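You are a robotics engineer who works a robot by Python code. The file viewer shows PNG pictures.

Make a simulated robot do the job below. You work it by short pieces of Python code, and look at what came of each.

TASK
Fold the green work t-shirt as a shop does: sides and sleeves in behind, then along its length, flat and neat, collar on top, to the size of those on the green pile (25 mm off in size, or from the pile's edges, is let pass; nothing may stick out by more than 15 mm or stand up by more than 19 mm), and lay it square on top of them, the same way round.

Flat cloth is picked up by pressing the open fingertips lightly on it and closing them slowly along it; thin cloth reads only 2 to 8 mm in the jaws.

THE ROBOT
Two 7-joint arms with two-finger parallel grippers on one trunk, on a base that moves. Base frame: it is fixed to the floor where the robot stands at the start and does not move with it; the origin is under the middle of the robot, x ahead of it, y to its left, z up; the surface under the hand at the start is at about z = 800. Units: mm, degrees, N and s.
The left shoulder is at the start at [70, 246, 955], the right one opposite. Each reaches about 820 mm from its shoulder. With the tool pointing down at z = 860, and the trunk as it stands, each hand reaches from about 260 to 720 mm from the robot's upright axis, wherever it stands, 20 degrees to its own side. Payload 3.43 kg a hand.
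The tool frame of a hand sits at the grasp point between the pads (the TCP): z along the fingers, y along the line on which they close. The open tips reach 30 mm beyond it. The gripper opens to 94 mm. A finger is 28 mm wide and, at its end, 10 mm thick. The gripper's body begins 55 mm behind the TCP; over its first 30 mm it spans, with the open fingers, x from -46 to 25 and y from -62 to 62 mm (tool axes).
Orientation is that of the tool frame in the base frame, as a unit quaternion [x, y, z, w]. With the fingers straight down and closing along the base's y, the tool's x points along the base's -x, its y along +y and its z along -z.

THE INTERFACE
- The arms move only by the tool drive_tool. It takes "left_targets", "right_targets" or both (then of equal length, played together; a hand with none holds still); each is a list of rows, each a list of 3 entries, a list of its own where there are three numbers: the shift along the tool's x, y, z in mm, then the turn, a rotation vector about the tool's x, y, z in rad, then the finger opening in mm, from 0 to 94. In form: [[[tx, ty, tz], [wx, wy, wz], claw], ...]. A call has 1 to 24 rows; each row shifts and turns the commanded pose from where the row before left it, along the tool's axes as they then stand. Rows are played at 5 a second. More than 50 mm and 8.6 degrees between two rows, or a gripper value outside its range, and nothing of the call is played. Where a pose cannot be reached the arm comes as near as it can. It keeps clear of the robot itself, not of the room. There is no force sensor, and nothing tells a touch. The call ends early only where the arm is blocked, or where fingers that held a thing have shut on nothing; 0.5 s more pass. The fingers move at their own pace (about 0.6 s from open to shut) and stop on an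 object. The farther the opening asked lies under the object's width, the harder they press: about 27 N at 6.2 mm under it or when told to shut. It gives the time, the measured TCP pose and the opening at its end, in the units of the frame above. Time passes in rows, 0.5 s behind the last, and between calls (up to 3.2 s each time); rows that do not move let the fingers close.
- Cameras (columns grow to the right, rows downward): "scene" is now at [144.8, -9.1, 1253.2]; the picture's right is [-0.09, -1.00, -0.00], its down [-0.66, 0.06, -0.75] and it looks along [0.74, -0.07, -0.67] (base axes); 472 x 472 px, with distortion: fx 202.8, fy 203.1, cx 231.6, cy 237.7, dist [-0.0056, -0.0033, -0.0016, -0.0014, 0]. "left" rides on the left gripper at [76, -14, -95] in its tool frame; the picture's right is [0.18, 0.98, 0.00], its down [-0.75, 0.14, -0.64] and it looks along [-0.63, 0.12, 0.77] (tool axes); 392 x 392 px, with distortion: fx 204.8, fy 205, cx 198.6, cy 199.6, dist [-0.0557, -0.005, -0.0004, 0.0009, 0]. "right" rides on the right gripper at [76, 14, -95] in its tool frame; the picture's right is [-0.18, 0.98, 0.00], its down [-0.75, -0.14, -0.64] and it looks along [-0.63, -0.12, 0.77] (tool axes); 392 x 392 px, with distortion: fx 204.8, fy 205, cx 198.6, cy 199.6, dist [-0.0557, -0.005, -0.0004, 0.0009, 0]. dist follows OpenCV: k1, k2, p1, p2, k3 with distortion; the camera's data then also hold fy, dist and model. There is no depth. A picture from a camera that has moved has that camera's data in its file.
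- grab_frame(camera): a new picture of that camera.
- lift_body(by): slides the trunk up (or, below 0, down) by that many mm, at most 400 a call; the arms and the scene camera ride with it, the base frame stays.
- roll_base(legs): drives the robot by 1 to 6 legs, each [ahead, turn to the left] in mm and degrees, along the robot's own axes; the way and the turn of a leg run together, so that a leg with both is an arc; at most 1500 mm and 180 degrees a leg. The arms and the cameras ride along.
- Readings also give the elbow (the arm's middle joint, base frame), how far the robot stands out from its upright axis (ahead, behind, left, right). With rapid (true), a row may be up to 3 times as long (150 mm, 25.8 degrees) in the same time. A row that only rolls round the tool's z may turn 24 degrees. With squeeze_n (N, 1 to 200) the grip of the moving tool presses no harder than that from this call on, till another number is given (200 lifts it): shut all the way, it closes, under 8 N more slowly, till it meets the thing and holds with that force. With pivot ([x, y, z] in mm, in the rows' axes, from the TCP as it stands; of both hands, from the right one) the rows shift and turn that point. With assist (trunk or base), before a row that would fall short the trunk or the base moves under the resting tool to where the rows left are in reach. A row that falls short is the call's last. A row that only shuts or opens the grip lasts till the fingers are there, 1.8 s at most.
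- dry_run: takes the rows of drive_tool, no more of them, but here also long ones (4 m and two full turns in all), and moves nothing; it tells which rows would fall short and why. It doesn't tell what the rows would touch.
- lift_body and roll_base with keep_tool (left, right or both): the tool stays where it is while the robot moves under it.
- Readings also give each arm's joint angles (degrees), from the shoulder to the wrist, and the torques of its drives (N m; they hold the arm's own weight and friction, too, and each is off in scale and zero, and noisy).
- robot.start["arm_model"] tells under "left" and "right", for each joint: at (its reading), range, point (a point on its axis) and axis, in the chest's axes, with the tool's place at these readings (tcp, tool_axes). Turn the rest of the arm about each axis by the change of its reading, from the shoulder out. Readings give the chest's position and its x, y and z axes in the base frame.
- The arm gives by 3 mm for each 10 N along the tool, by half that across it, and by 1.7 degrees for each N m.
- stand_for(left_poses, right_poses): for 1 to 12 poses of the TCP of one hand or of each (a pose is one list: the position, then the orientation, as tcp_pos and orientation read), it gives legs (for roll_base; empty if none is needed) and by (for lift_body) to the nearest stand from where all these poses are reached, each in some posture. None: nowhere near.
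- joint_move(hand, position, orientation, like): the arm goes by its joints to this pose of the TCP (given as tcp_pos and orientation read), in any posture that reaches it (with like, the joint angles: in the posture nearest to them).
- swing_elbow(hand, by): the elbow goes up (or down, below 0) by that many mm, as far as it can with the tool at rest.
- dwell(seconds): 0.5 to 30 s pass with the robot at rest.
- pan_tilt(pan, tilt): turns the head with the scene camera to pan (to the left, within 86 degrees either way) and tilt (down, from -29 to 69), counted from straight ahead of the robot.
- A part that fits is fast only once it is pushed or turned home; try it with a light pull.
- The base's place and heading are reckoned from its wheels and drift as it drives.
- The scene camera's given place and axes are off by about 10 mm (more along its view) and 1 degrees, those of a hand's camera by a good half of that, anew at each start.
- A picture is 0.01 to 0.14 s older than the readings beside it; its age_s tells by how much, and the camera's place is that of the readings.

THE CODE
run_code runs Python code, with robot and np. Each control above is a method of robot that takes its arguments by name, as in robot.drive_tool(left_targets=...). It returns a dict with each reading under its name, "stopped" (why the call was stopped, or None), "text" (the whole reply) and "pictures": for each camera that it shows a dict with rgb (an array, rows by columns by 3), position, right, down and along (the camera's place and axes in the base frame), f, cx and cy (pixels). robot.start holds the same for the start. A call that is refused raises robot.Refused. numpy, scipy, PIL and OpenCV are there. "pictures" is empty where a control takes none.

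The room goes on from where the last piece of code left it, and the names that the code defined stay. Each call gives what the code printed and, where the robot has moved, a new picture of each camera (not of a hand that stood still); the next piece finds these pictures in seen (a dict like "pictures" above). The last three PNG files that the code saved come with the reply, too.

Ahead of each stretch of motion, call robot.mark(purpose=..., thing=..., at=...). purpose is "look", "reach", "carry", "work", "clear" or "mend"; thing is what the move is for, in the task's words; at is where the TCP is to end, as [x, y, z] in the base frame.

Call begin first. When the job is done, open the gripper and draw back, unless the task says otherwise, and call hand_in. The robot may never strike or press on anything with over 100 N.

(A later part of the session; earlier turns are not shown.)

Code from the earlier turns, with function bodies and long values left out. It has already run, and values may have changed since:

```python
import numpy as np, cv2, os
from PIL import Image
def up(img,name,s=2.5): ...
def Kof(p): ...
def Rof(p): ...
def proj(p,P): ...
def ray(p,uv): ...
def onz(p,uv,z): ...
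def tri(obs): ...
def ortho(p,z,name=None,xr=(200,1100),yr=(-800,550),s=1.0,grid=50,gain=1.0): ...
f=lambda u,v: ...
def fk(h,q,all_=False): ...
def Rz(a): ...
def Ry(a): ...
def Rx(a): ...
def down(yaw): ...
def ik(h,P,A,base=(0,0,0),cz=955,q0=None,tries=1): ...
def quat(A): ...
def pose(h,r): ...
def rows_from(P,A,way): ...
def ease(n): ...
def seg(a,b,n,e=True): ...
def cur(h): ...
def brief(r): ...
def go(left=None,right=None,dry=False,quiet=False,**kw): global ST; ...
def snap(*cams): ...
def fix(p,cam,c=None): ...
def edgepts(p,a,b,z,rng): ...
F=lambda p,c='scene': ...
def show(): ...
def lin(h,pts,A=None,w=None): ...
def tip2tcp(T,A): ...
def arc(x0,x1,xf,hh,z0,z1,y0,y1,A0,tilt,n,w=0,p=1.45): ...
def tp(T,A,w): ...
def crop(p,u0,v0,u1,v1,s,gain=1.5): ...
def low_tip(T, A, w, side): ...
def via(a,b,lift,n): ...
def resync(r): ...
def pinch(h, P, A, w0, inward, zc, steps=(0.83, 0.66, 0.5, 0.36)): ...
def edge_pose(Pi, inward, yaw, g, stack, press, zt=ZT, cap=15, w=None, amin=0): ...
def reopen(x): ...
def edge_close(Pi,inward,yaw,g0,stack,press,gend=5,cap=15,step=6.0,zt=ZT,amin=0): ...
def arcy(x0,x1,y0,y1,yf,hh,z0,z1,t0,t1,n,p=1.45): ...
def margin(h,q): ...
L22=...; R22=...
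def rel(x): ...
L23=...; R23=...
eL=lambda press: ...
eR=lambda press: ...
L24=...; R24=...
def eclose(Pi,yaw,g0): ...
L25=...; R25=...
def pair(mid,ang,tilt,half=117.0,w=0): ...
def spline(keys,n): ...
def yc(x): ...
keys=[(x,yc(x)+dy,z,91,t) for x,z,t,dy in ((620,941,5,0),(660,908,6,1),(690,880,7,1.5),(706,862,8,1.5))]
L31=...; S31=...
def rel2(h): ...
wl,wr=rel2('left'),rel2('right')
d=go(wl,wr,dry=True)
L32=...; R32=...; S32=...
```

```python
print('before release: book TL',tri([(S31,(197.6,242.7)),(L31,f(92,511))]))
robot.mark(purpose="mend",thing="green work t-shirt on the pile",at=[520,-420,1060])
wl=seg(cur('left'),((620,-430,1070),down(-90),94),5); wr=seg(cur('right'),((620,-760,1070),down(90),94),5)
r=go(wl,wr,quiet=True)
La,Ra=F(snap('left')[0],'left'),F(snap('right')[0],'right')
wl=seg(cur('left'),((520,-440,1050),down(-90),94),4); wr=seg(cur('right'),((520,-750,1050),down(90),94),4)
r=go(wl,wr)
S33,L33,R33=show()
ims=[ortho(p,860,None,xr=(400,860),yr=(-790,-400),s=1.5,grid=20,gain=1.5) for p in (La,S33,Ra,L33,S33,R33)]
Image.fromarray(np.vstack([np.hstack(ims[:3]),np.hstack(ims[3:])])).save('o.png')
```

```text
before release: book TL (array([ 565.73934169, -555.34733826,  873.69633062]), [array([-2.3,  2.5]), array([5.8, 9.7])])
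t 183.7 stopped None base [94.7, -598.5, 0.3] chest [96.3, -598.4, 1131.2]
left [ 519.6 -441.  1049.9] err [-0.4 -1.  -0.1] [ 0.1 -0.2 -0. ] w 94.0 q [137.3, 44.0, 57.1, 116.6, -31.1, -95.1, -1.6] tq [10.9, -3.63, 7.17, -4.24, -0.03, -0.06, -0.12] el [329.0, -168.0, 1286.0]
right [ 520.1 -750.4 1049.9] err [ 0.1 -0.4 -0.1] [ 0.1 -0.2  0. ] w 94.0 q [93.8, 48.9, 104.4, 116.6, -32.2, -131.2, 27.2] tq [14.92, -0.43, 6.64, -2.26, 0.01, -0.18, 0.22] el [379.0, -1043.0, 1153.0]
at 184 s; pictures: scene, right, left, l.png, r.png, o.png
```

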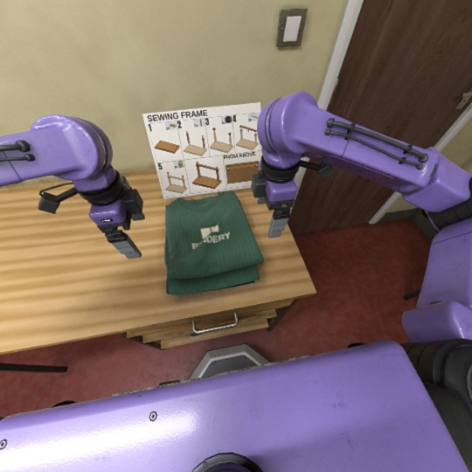

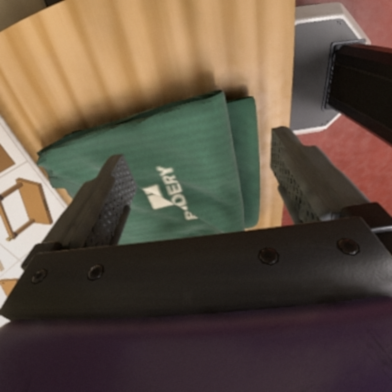

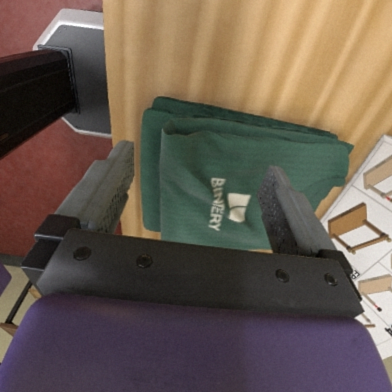

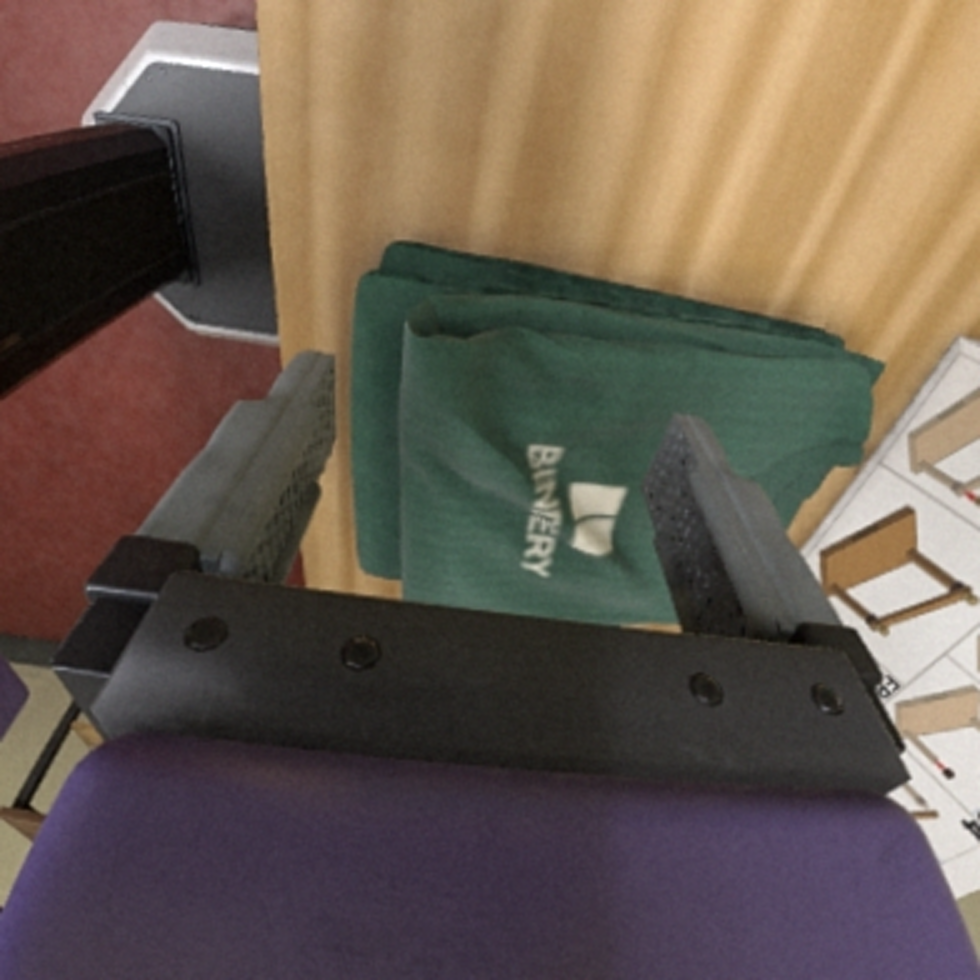

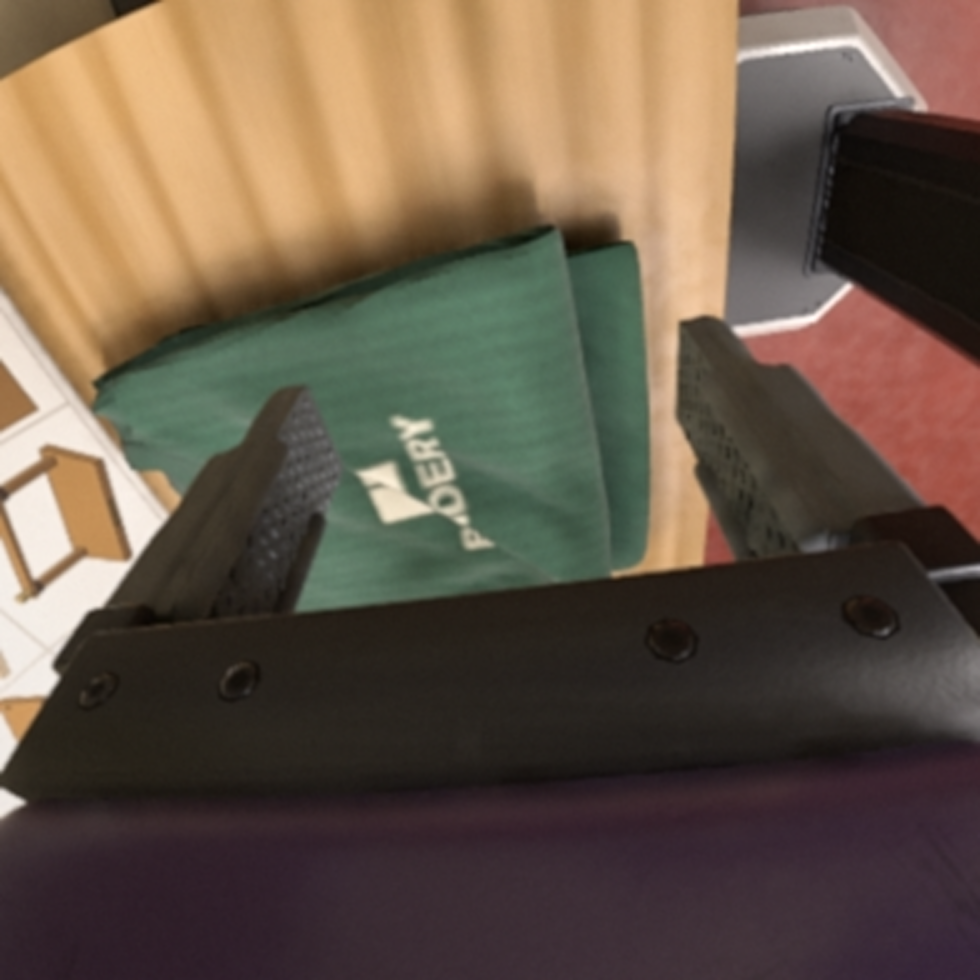

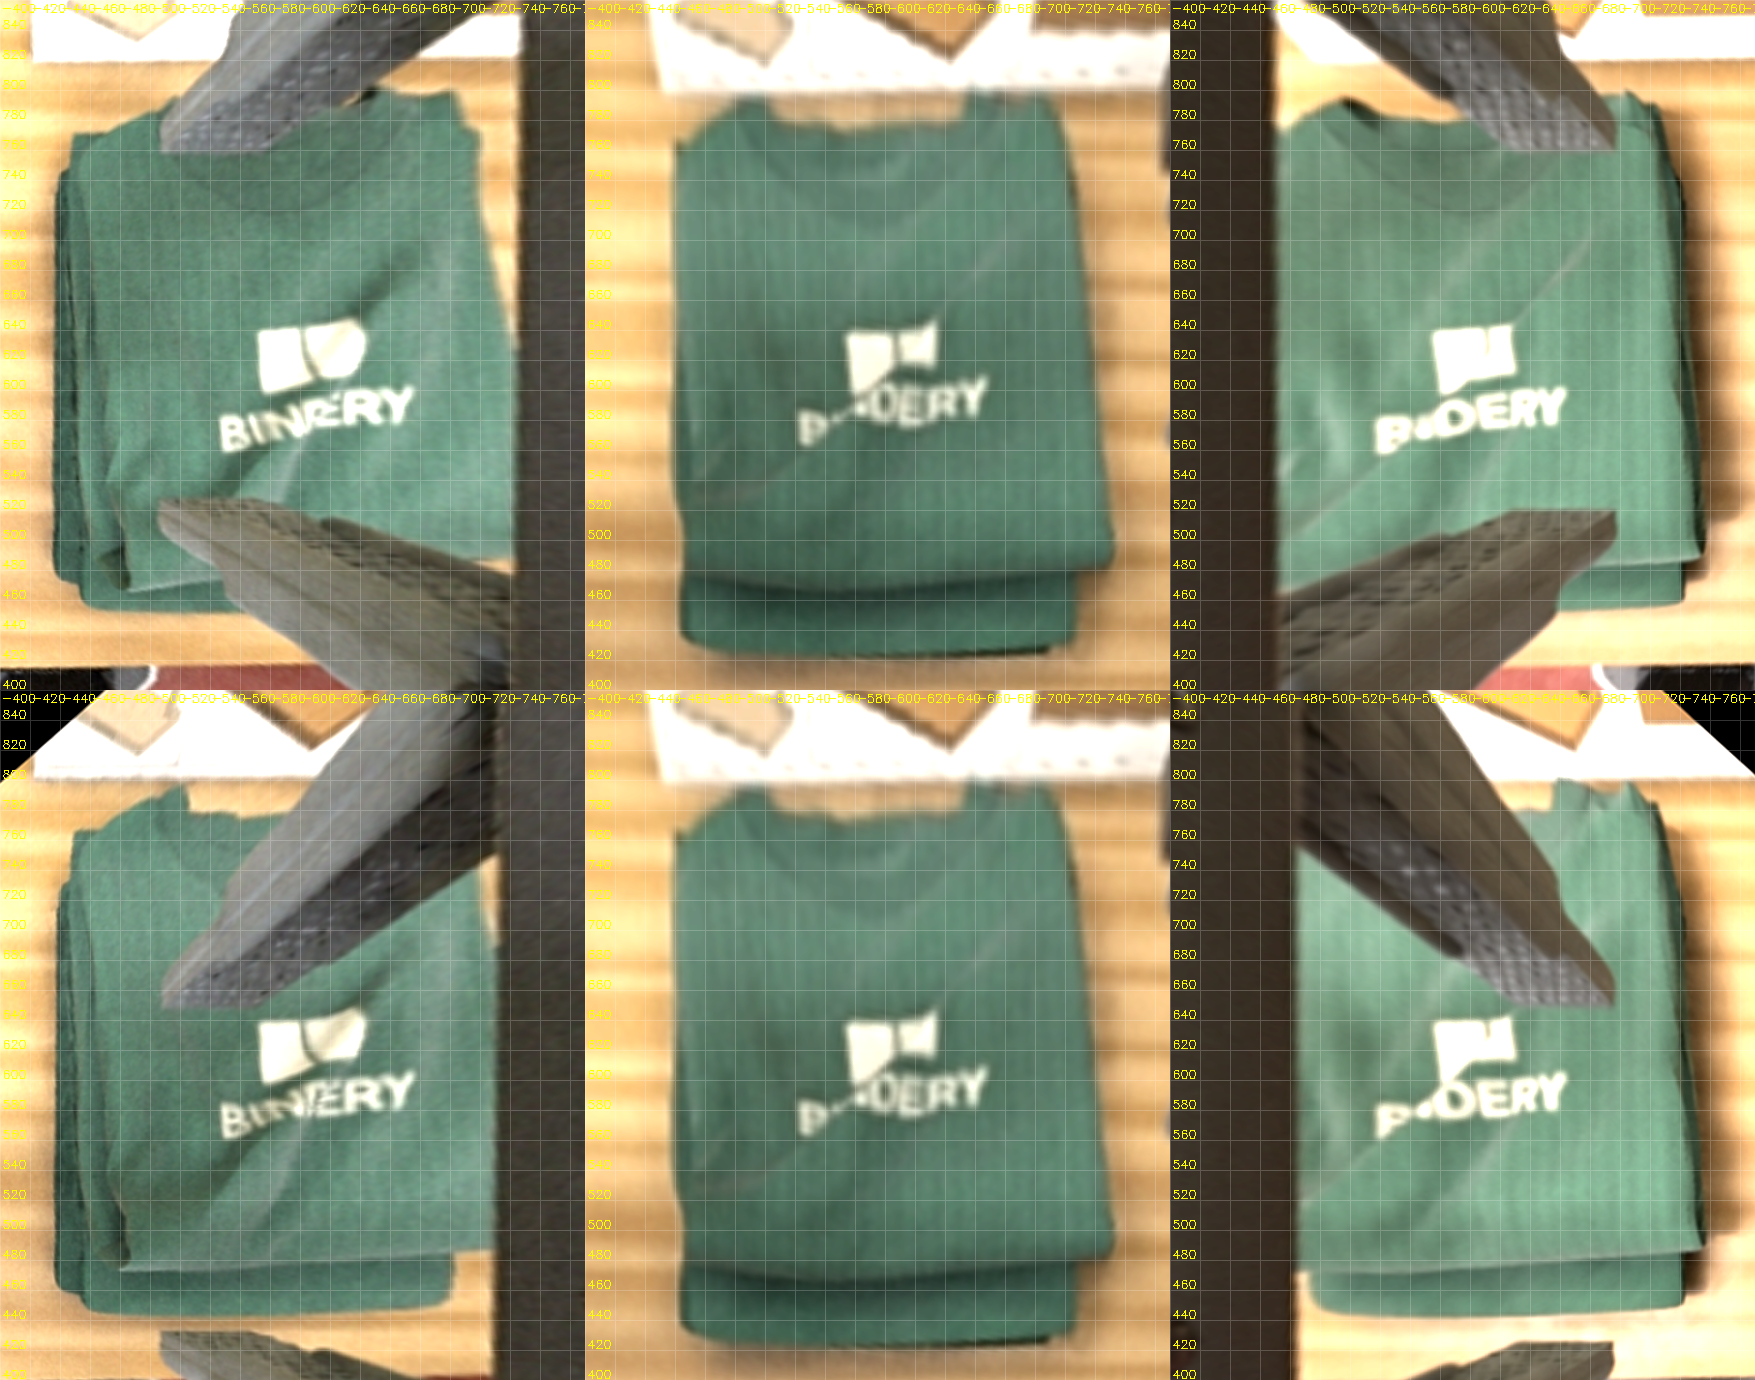

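```python
from scipy.ndimage import gaussian_filter as gf
import matplotlib; matplotlib.use('Agg')
```

```text
Traceback (most recent call last):
  File "code54", line 3, in <module>
    import matplotlib; matplotlib.use('Agg')
    ^^^^^^^^^^^^^^^^^
ModuleNotFoundError: No module named 'matplotlib'
at 184 s; pictures: none, as the robot has not moved
```

```python
from scipy.ndimage import gaussian_filter as gf
def hmap(views,xr=(420,840),yr=(-760,-430),zs=np.arange(822,892,1.0),sig=9,name='o.png'):
    xs=np.arange(xr[1],xr[0],-1.);ys=np.arange(yr[1],yr[0],-1.); X,Y=np.meshgrid(xs,ys,indexing='ij'); sc_=[]
    pre=[]
    for p in views:
        im=p['rgb'].astype(np.float32); g=np.log(im[...,1]+8)
        m=((im[...,1]>im[...,0]*1.18)&(im[...,1]>im[...,2]*1.04))|((im.min(-1)>150)&(im[...,1]>im[...,0]*.93))
        pre.append((g,cv2.erode(m.astype(np.float32),np.ones((3,3)))))
    for z in zs:
        T=[]
        for p,(g,m) in zip(views,pre):
            uv=proj(p,np.stack([X,Y,np.full_like(X,z)],-1)).astype(np.float32)
            a=cv2.remap(g,uv[...,0],uv[...,1],cv2.INTER_CUBIC); mm=(cv2.remap(m,uv[...,0],uv[...,1],cv2.INTER_LINEAR)>.95).astype(np.float32)
            a=gf(a*mm,1.3)/(gf(mm,1.3)+1e-3)-gf(a*mm,6)/(gf(mm,6)+1e-3); a=a/np.sqrt(gf(a*a*mm,6)/(gf(mm,6)+1e-3)+1e-5)
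            T.append((a*mm,mm))
        num=0;den=0
        for i in range(len(T)):
            for j in range(i): num=num+T[i][0]*T[j][0]; den=den+T[i][1]*T[j][1]
        sc_.append(gf(num,sig)/(gf(den,sig)+.3))
    sc_=np.array(sc_); H=zs[sc_.argmax(0)]; C=sc_.max(0)
    im=cv2.applyColorMap(np.clip((H-zs[0])/(zs[-1]-zs[0])*255,0,255).astype(np.uint8),cv2.COLORMAP_TURBO)[...,::-1].copy(); im[C<.15]=0
    im=cv2.resize(im,None,fx=2.6,fy=2.6,interpolation=cv2.INTER_NEAREST)
    for i in range(10,len(xs),20):
        cv2.putText(im,'%d'%xs[i],(0,int(i*2.6)),0,.4,(255,255,0),1)
        for j in range(20,len(ys),20):
            if C[i,j]>.15: cv2.putText(im,'%d'%(H[i,j]-800),(int(j*2.6)-8,int(i*2.6)+4),0,.45,(255,255,255),1)
    for j in range(20,len(ys),20): cv2.putText(im,'%d'%ys[j],(int(j*2.6)-16,10),0,.36,(255,255,0),1)
    Image.fromarray(im).save(name); return H,C
H,C=hmap([La,Ra,L33,R33,L32,R32])
```

```text
at 184 s; pictures: o.png
```

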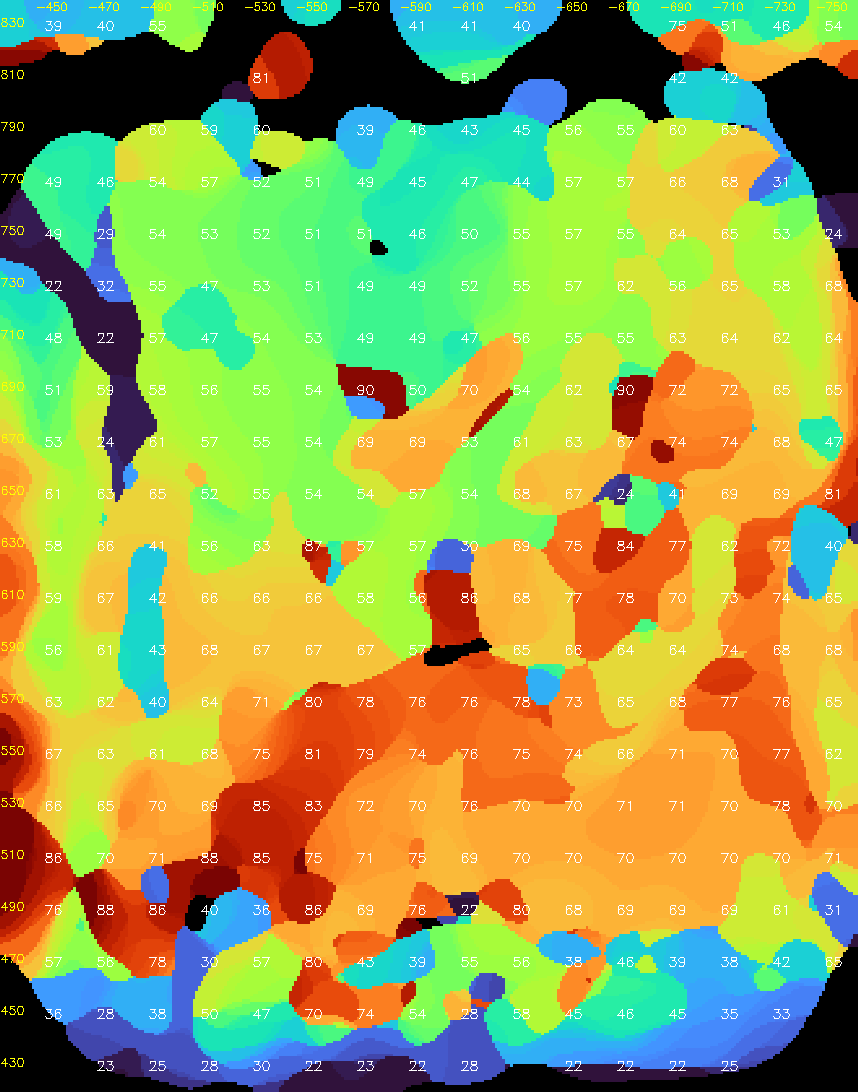

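```python
H0,C0=hmap([L22,R22,L23,R23,L24,R24,L25,R25],xr=(400,720),yr=(-90,200),zs=np.arange(800,856,1.0),name='o.png')
a=crop(L33,130,90,290,260,6,1.9); Image.fromarray(a).save('l.png')
a=crop(R33,110,75,270,245,6,1.7); Image.fromarray(a).save('r.png')
```

```text
at 184 s; pictures: o.png, l.png, r.png
```

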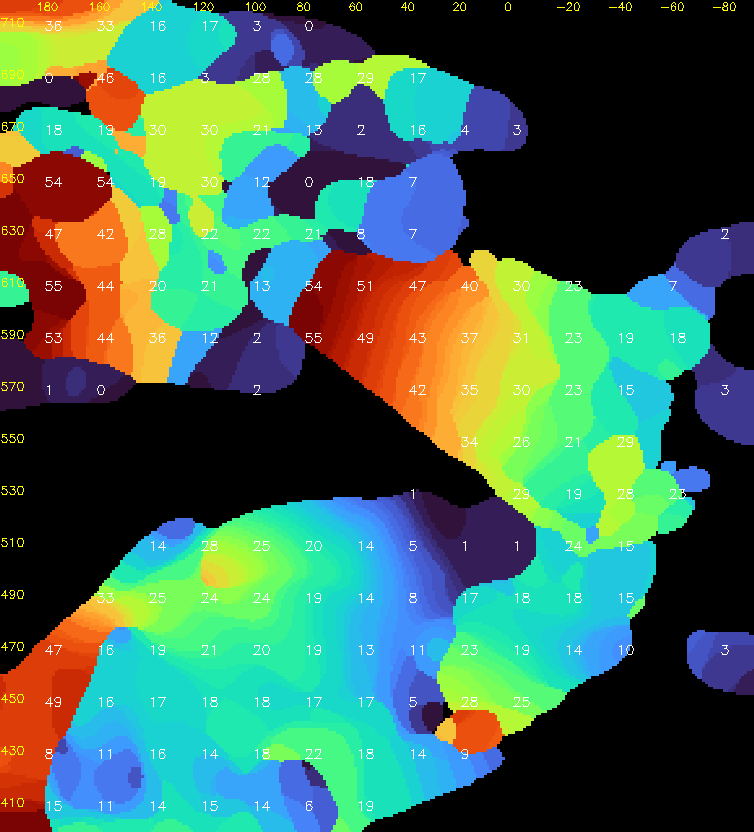

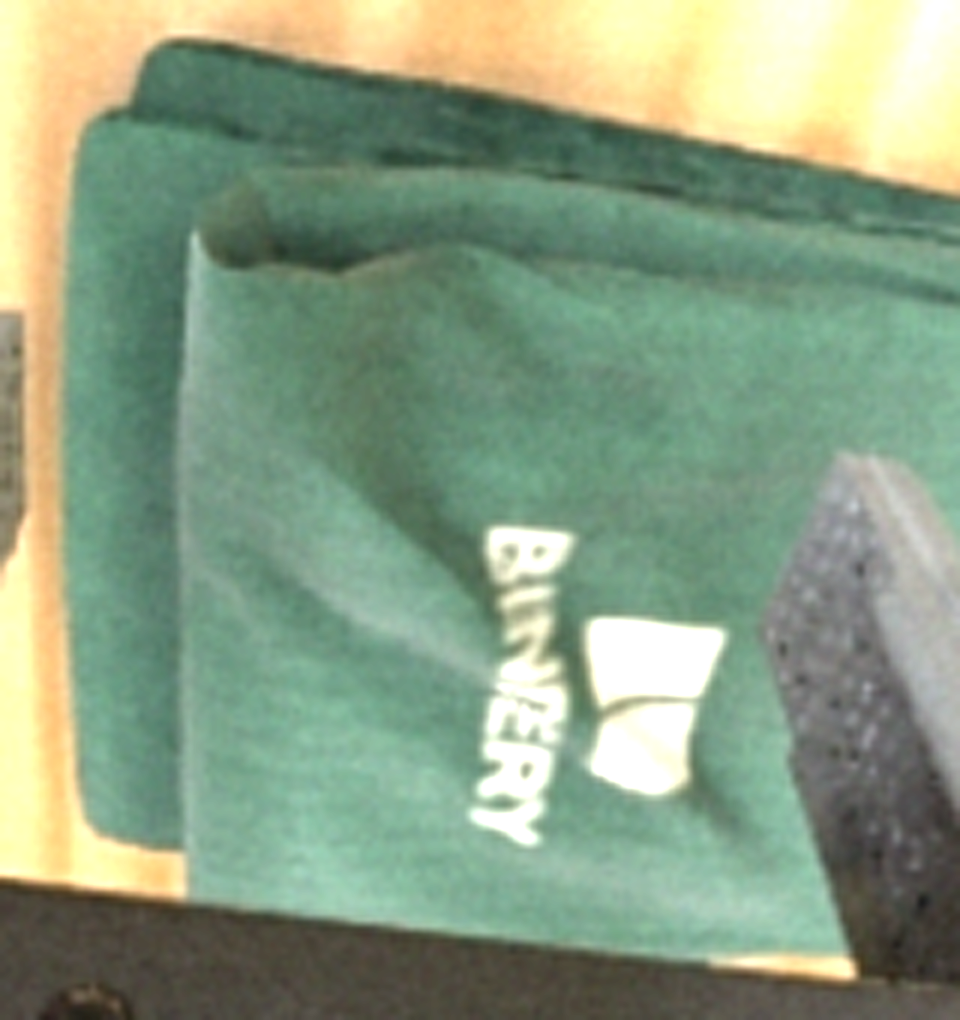

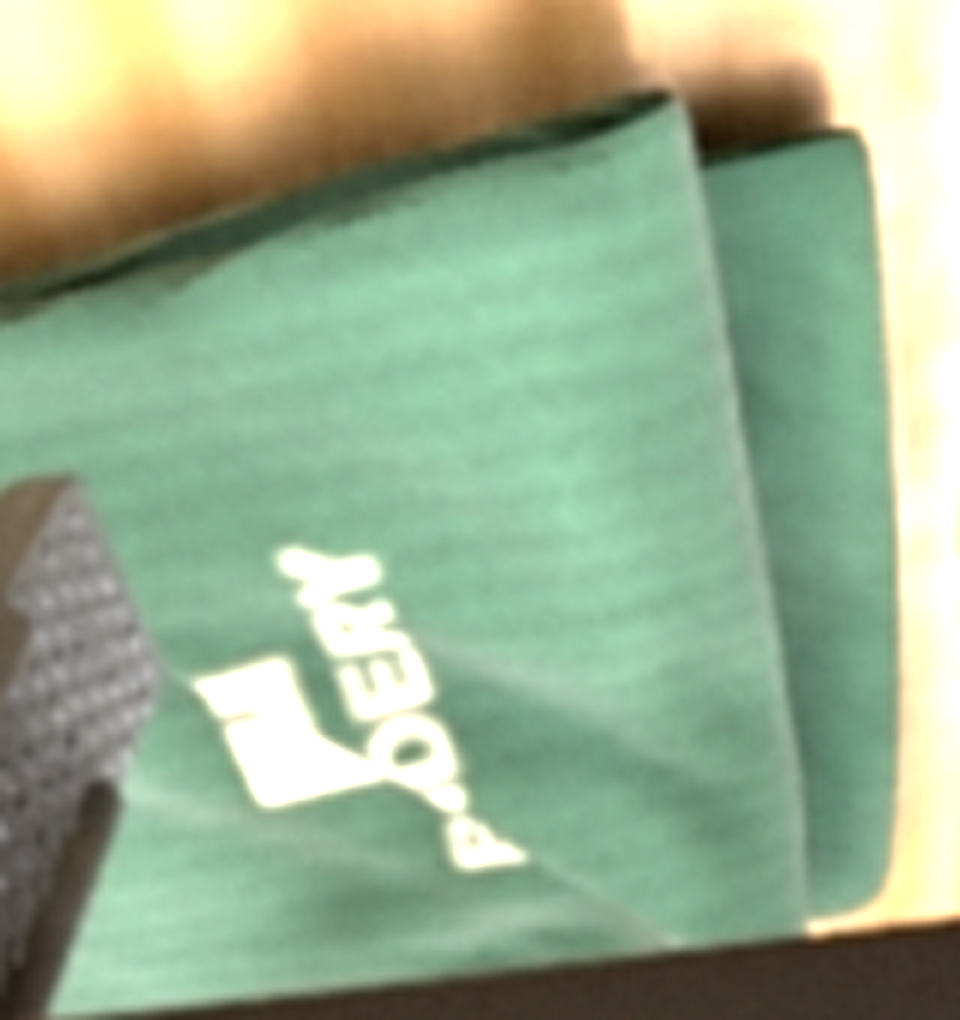

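```python
print('L loop top',tri([(L33,f(404,322)),(La,proj(La,[472,-480,862]))]))
def fgrip(h,x,y,z,w,th=27):
    A=Ry(-(90-th))@down(-90 if h=='left' else 90)
    return low_tip((x,y,z),A,w,(0,0,-1))
for cz in (1131,1240):
  for h,y,q0 in (('left',-490,r['left_joint angles']),('right',-726,r['right_joint angles'])):
    for x in (445,500):
        p=fgrip(h,x,y,842,40); print(cz,h,x,ik(h,p[0],p[1],(96,-598.4,0.3),cz,q0=q0,tries=3))
ims=[ortho(p,z,None,xr=(420,560),yr=(-780,-430),s=2.6,grid=20,gain=1.6) for p,z in ((L33,850),(R33,850),(S33,850))]
Image.fromarray(np.vstack(ims)).save('o.png')
```

```text
L loop top (array([ 473.23154963, -478.39184909,  864.67611783]), [array([-0. ,  0.3]), array([ 0. , -0.3])])
1131 left 445 (np.float64(15.1), array([  81.,   27.,   49.,  143., -122., -150.,   96.]), array([ 426., -240., 1071.]))
1131 left 500 (np.float64(0.0), array([ 102.,   23.,   41.,  141., -128., -121.,   88.]), array([ 437., -255., 1165.]))
1131 right 445 (np.float64(24.9), array([ 102.,    5.,   34.,  143., -104., -143.,  122.]), array([ 456., -850., 1168.]))
1131 right 500 (np.float64(3.1), array([  98.,   32.,   41.,  143., -135., -121.,   82.]), array([ 425., -978., 1146.]))
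1240 left 445 (np.float64(0.0), array([  77.,   18.,   36.,  129., -136., -136.,   99.]), array([ 431., -276., 1152.]))
1240 left 500 (np.float64(0.0), array([  83.,   20.,   36.,  124., -143., -120.,   89.]), array([ 438., -270., 1181.]))
1240 right 445 (np.float64(0.0), array([  73.,   28.,   37.,  131., -147., -132.,   92.]), array([ 414., -962., 1141.]))
1240 right 500 (np.float64(0.0), array([  77.,   31.,   40.,  126., -153., -117.,   80.]), array([ 415., -975., 1161.]))
at 184 s; pictures: o.png
```

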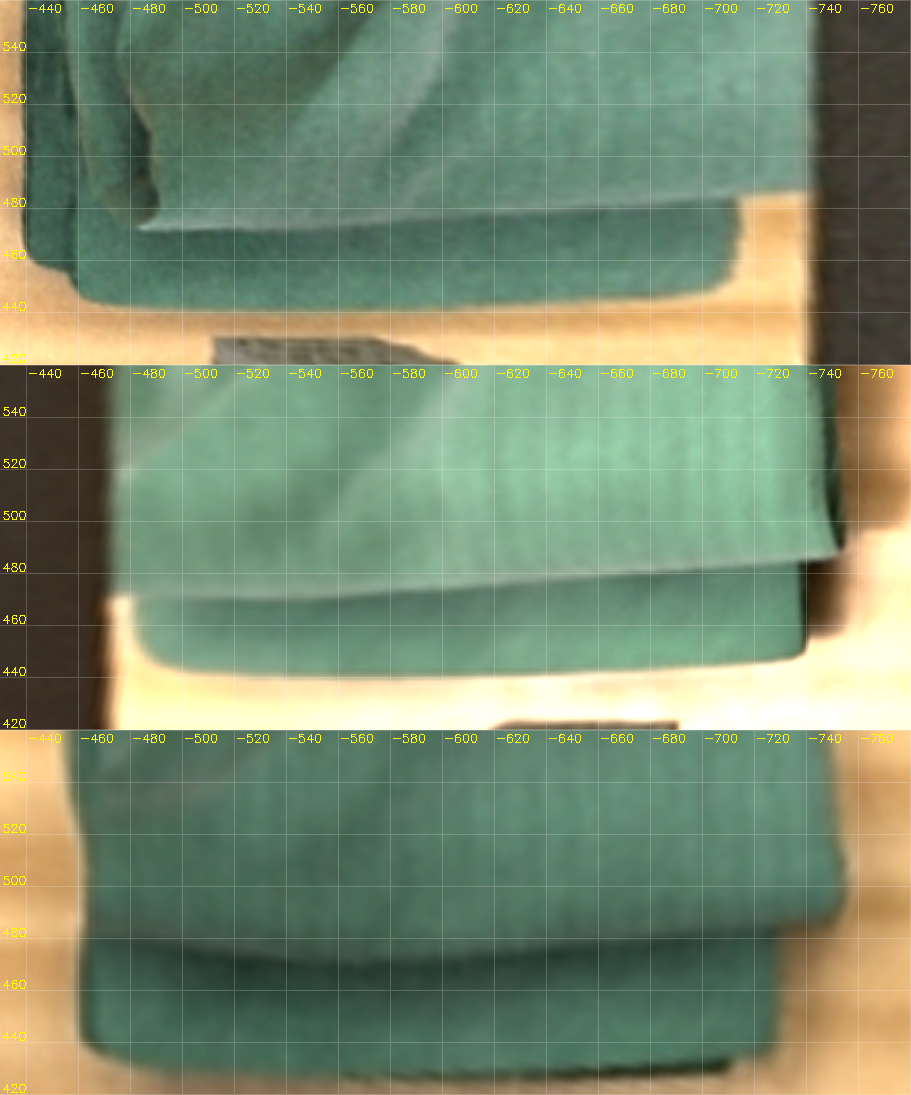

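```python
robot.mark(purpose="mend",thing="fold of the green work t-shirt on the pile",at=[447,-495,882])
r=robot.lift_body(by=110,keep_tool="both"); ST=r; resync(r)
n=12
pl,pr=fgrip('left',454,-495,850,62),fgrip('right',464,-721,850,62)
wl=seg(cur('left'),pl,n)+[fgrip('left',455,-495,844,62)]; wr=seg(cur('right'),pr,n)+[fgrip('right',466,-721,844,62)]
print(pl[0],[ (w[0]+30*w[1][:,2]).round().tolist() for w in wl])
d=go(wl,wr,dry=True)
if 'short' not in d['text']:
    r=go(wl,wr)
    S34,L34,R34=show()
```

```text
[ 441.34350977 -495.          891.24091724] [[518.0, -443.0, 1012.0], [515.0, -447.0, 1001.0], [511.0, -452.0, 989.0], [507.0, -457.0, 975.0], [502.0, -462.0, 960.0], [496.0, -468.0, 945.0], [491.0, -474.0, 930.0], [485.0, -479.0, 916.0], [480.0, -484.0, 904.0], [475.0, -489.0, 893.0], [471.0, -492.0, 884.0], [468.0, -495.0, 878.0], [469.0, -495.0, 872.0]]
DRY: every row is in reach
t 188.9 stopped None base [94.7, -598.5, 0.3] chest [94.6, -598.4, 1241.0]
left [ 440.9 -495.8  887. ] err [-1.4 -0.8  1.8] [-0.2  0.   0.2] w 61.5 q [80.5, 17.2, 36.6, 129.4, -133.8, -133.0, 98.6] tq [9.27, -0.68, 3.77, 3.87, -0.43, -0.29, -0.05] el [439.0, -282.0, 1171.0]
right [ 451.1 -720.4  887. ] err [-2.2  0.6  1.8] [ 0.  -0.2 -0.2] w 62.0 q [62.6, 39.8, 52.5, 130.5, -162.6, -119.9, 68.8] tq [9.86, 0.7, 2.77, 3.76, -0.47, -0.56, 0.22] el [370.0, -1011.0, 1116.0]
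at 189 s; pictures: scene, right, left, s.png, l.png, r.png
```

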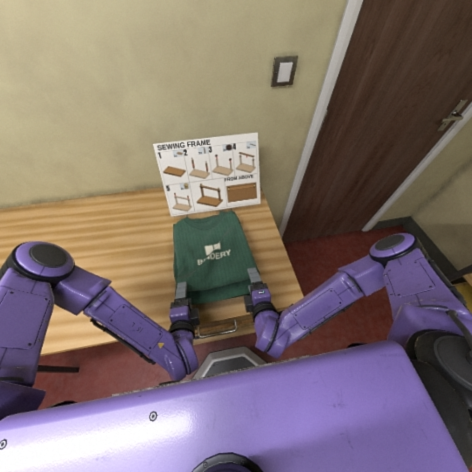

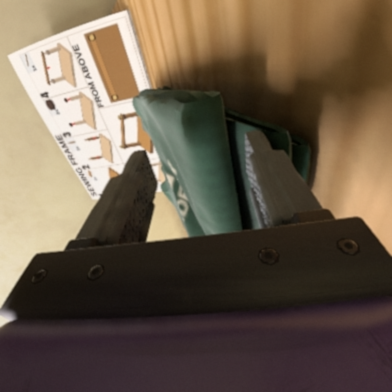

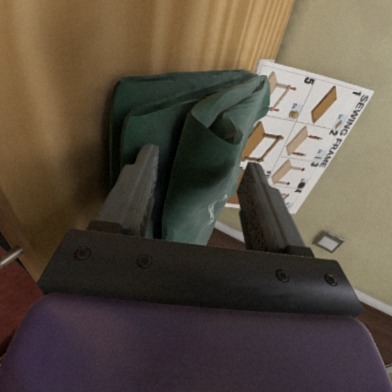

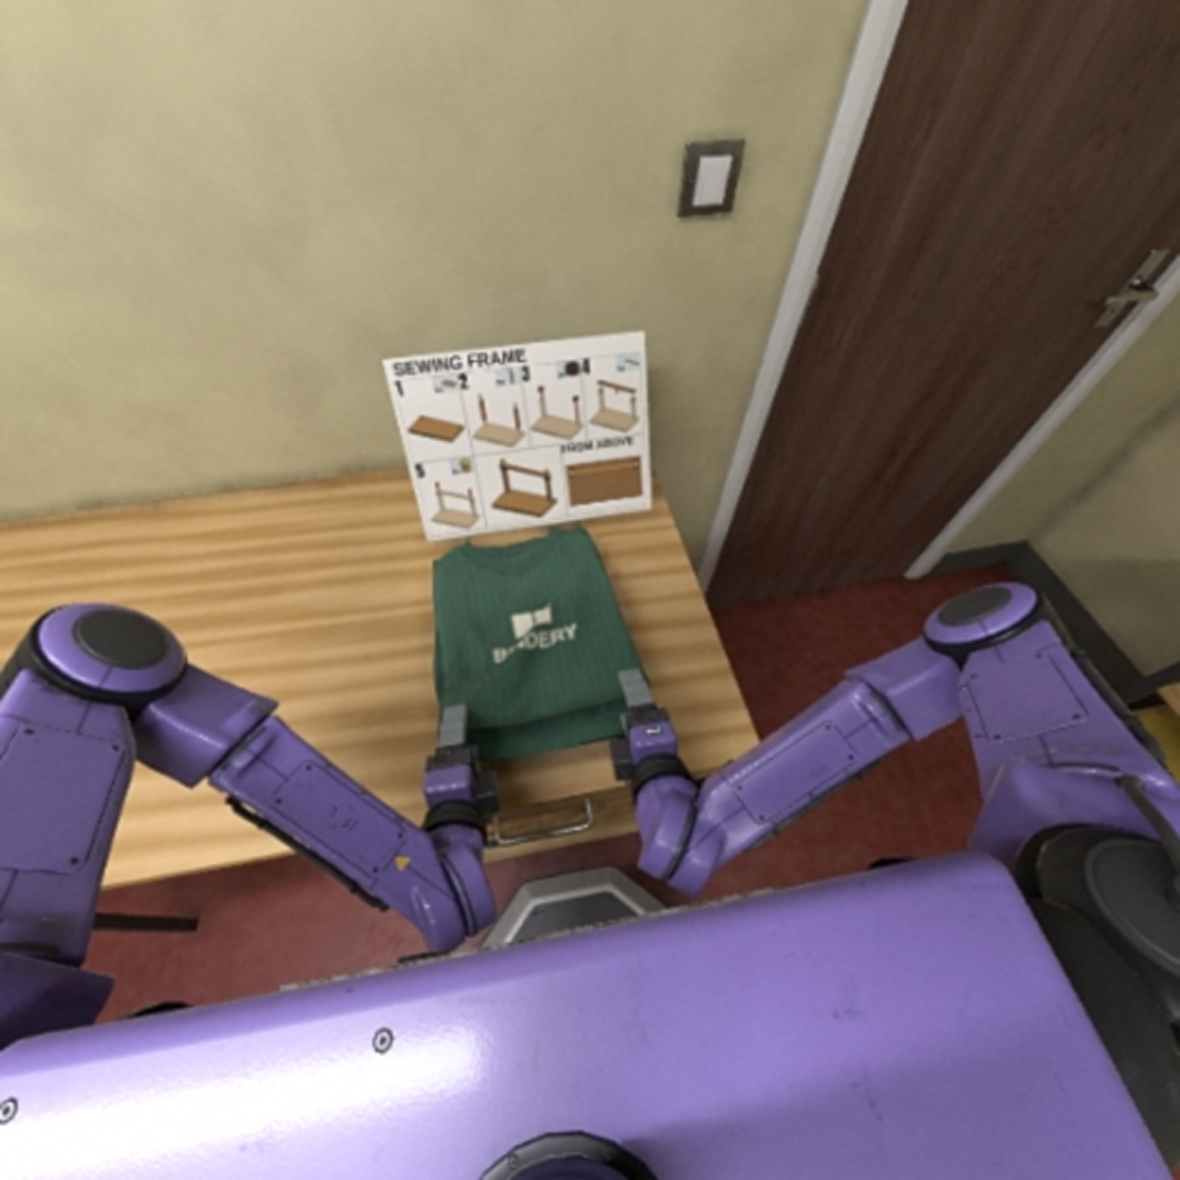

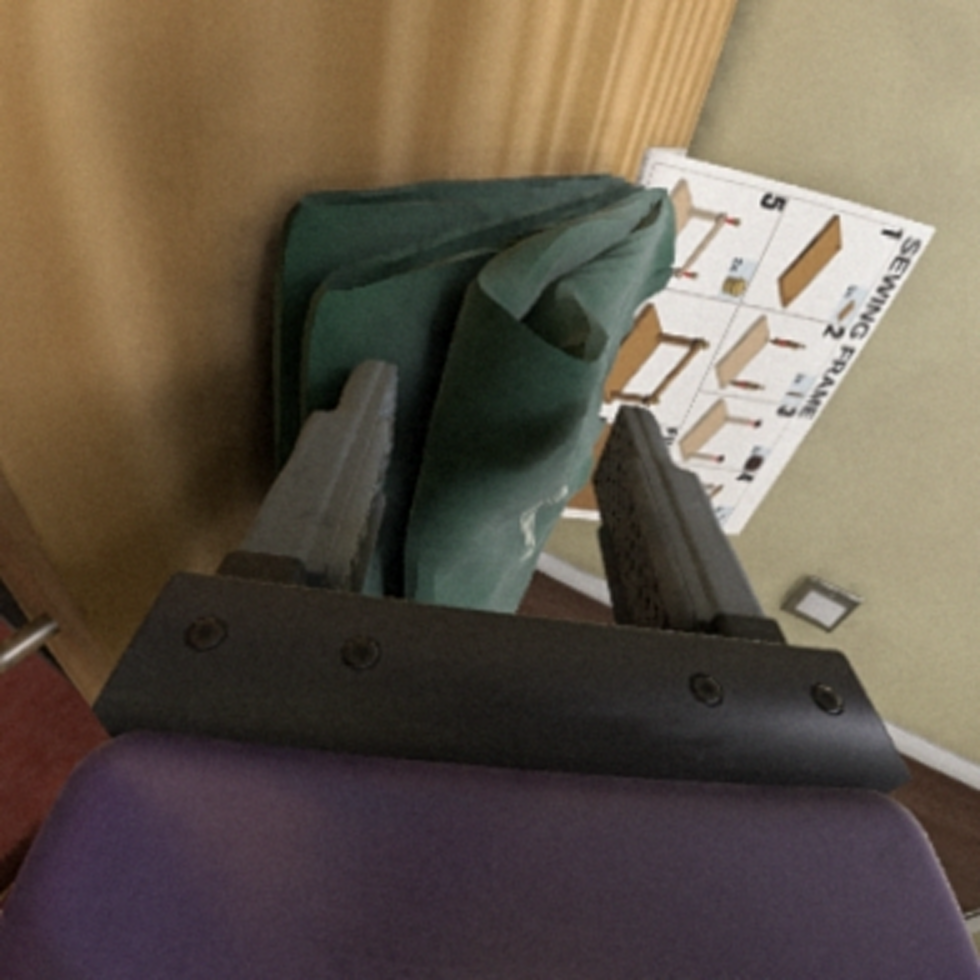

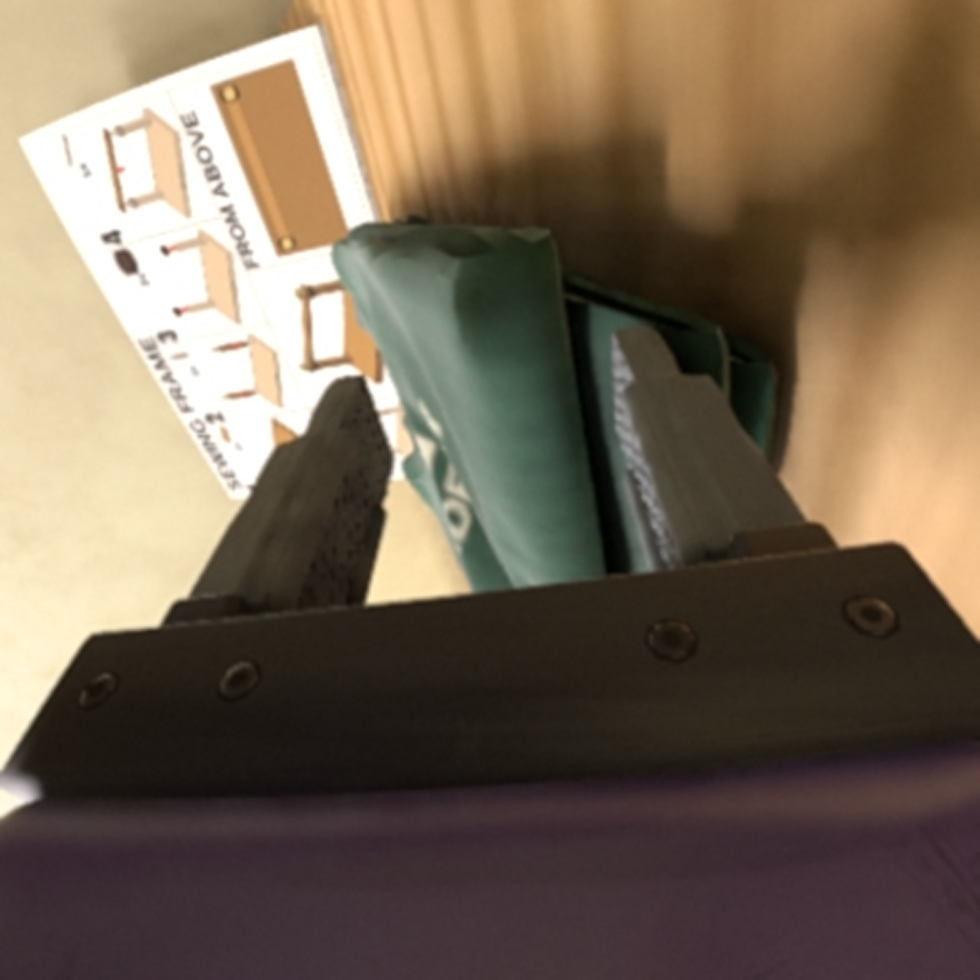

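```python
t=np.array([0.04,0.22,0.45,0.68,0.87,1.0])
wl=[fgrip('left',455+40*s,-495,846.5,62) for s in t]; wr=[fgrip('right',466+42*s,-721,846.5,62) for s in t]
d=go(wl,wr,dry=True)
if 'short' not in d['text']:
    r=go(wl,wr)
    S35,L35,R35=show()
    ortho(S35,850,'o.png',xr=(400,860),yr=(-790,-400),s=1.8,grid=20,gain=1.5);
```

```text
DRY: every row is in reach
t 190.6 stopped None base [94.7, -598.5, 0.3] chest [95.5, -598.3, 1240.6]
left [ 481.7 -495.7  889.2] err [-0.6 -0.7  1.5] [-0.2  0.1  0.3] w 61.8 q [87.4, 15.6, 35.3, 126.5, -136.2, -120.9, 93.9] tq [10.44, -1.34, 4.28, 2.65, -0.67, -0.66, -0.07] el [447.0, -289.0, 1204.0]
right [ 493.3 -720.5  889. ] err [-2.   0.5  1.3] [ 0.   0.1 -0.1] w 62.2 q [76.8, 33.5, 44.9, 127.3, -154.2, -114.3, 74.3] tq [11.72, -0.13, 3.83, 2.65, -0.62, -0.76, 0.25] el [409.0, -986.0, 1162.0]
at 191 s; pictures: scene, right, left, l.png, r.png, o.png
```

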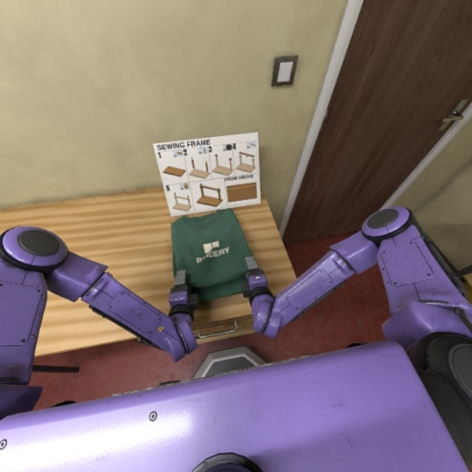

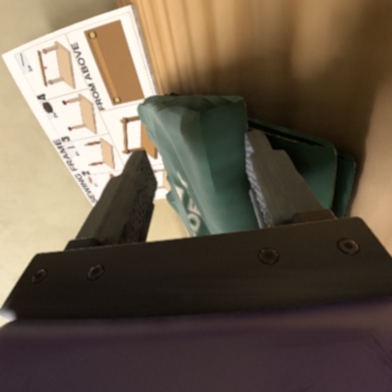

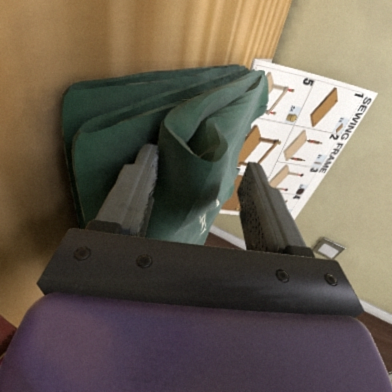

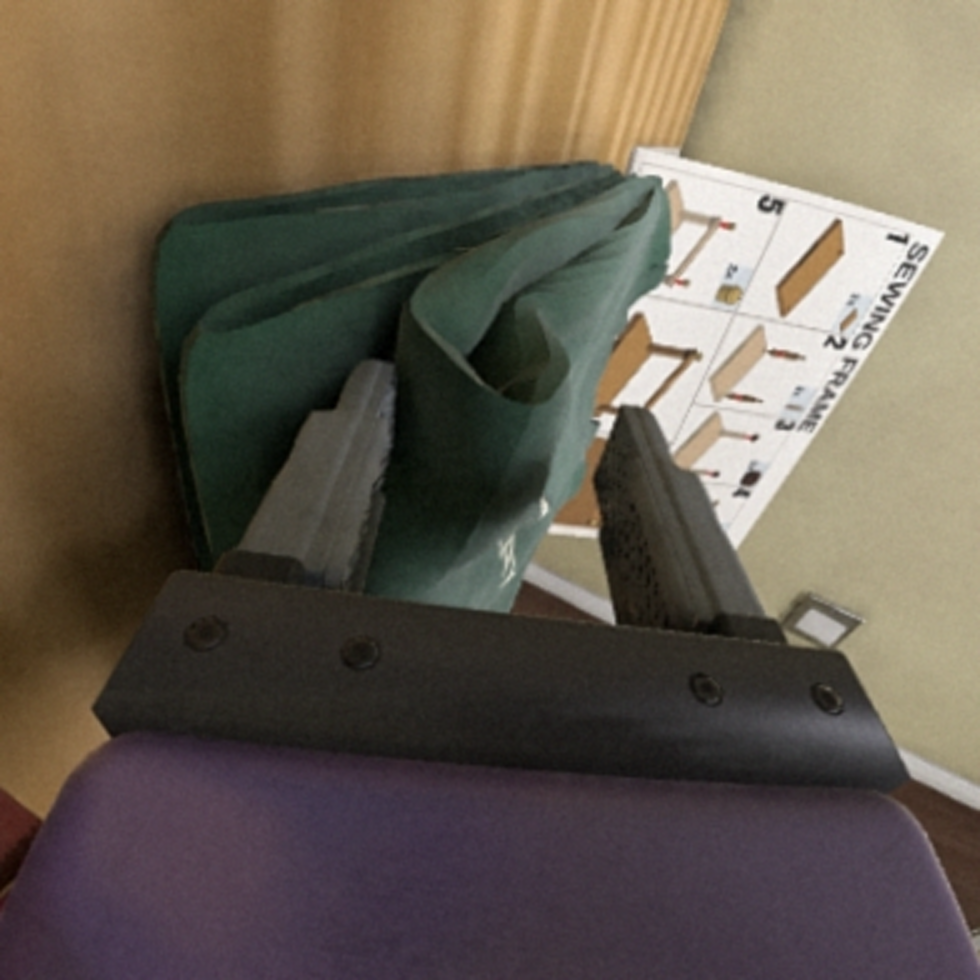

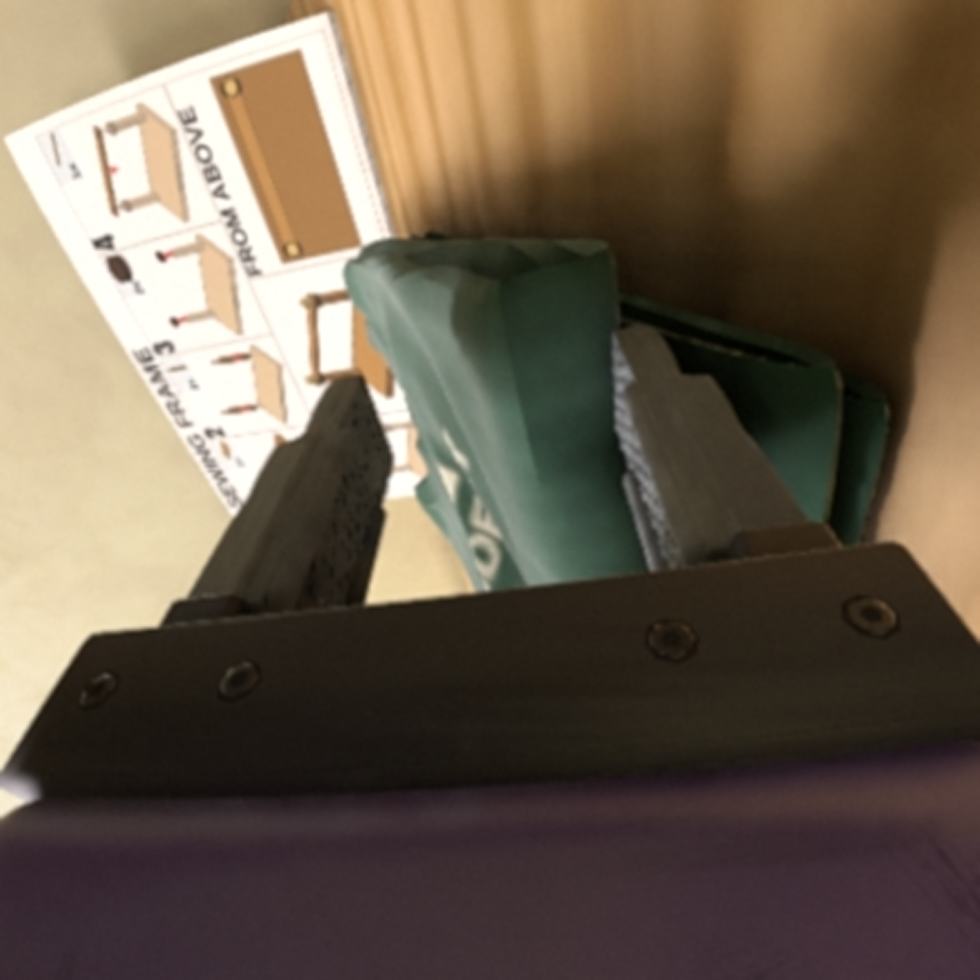

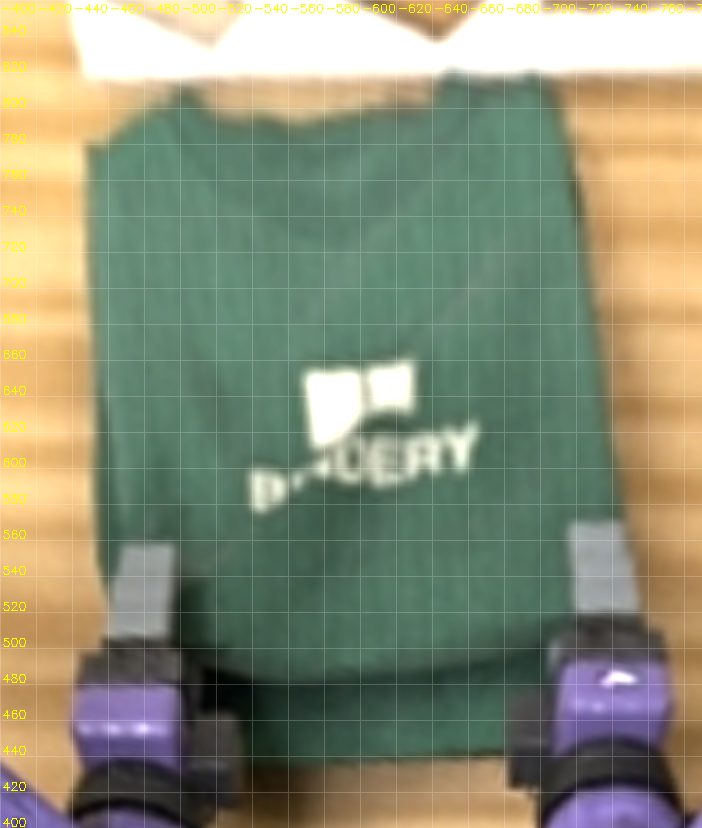

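```python
def side(p,y,xr=(420,620),zr=(800,920),s=4.5,gain=1.8):
    xs=np.arange(xr[0],xr[1],1/s); zs=np.arange(zr[1],zr[0],-1/s); Zz,X=np.meshgrid(zs,xs,indexing='ij')
    uv=proj(p,np.stack([X,np.full_like(X,y),Zz],-1)).astype(np.float32)
    im=np.clip(cv2.remap(p['rgb'],uv[...,0],uv[...,1],cv2.INTER_CUBIC)*float(gain),0,255).astype(np.uint8); ov=im.copy()
    for x in range(xr[0],xr[1],20): cv2.line(ov,(int((x-xr[0])*s),0),(int((x-xr[0])*s),im.shape[0]),(255,255,255),1)
    for z in range(zr[0],zr[1],10): cv2.line(ov,(0,int((zr[1]-z)*s)),(im.shape[1],int((zr[1]-z)*s)),(255,255,255),1)
    im=cv2.addWeighted(im,.8,ov,.2,0)
    for x in range(xr[0],xr[1],20): cv2.putText(im,str(x),(int((x-xr[0])*s),12),0,.45,(255,255,0),1)
    for z in range(zr[0],zr[1],10): cv2.putText(im,str(z),(0,int((zr[1]-z)*s)-2),0,.45,(255,255,0),1)
    return im
Image.fromarray(np.vstack([np.hstack([side(L34,-475),side(L35,-475)]),np.hstack([side(R34,-745),side(R35,-745)])])).save('o.png')
```

```text
at 191 s; pictures: o.png
```

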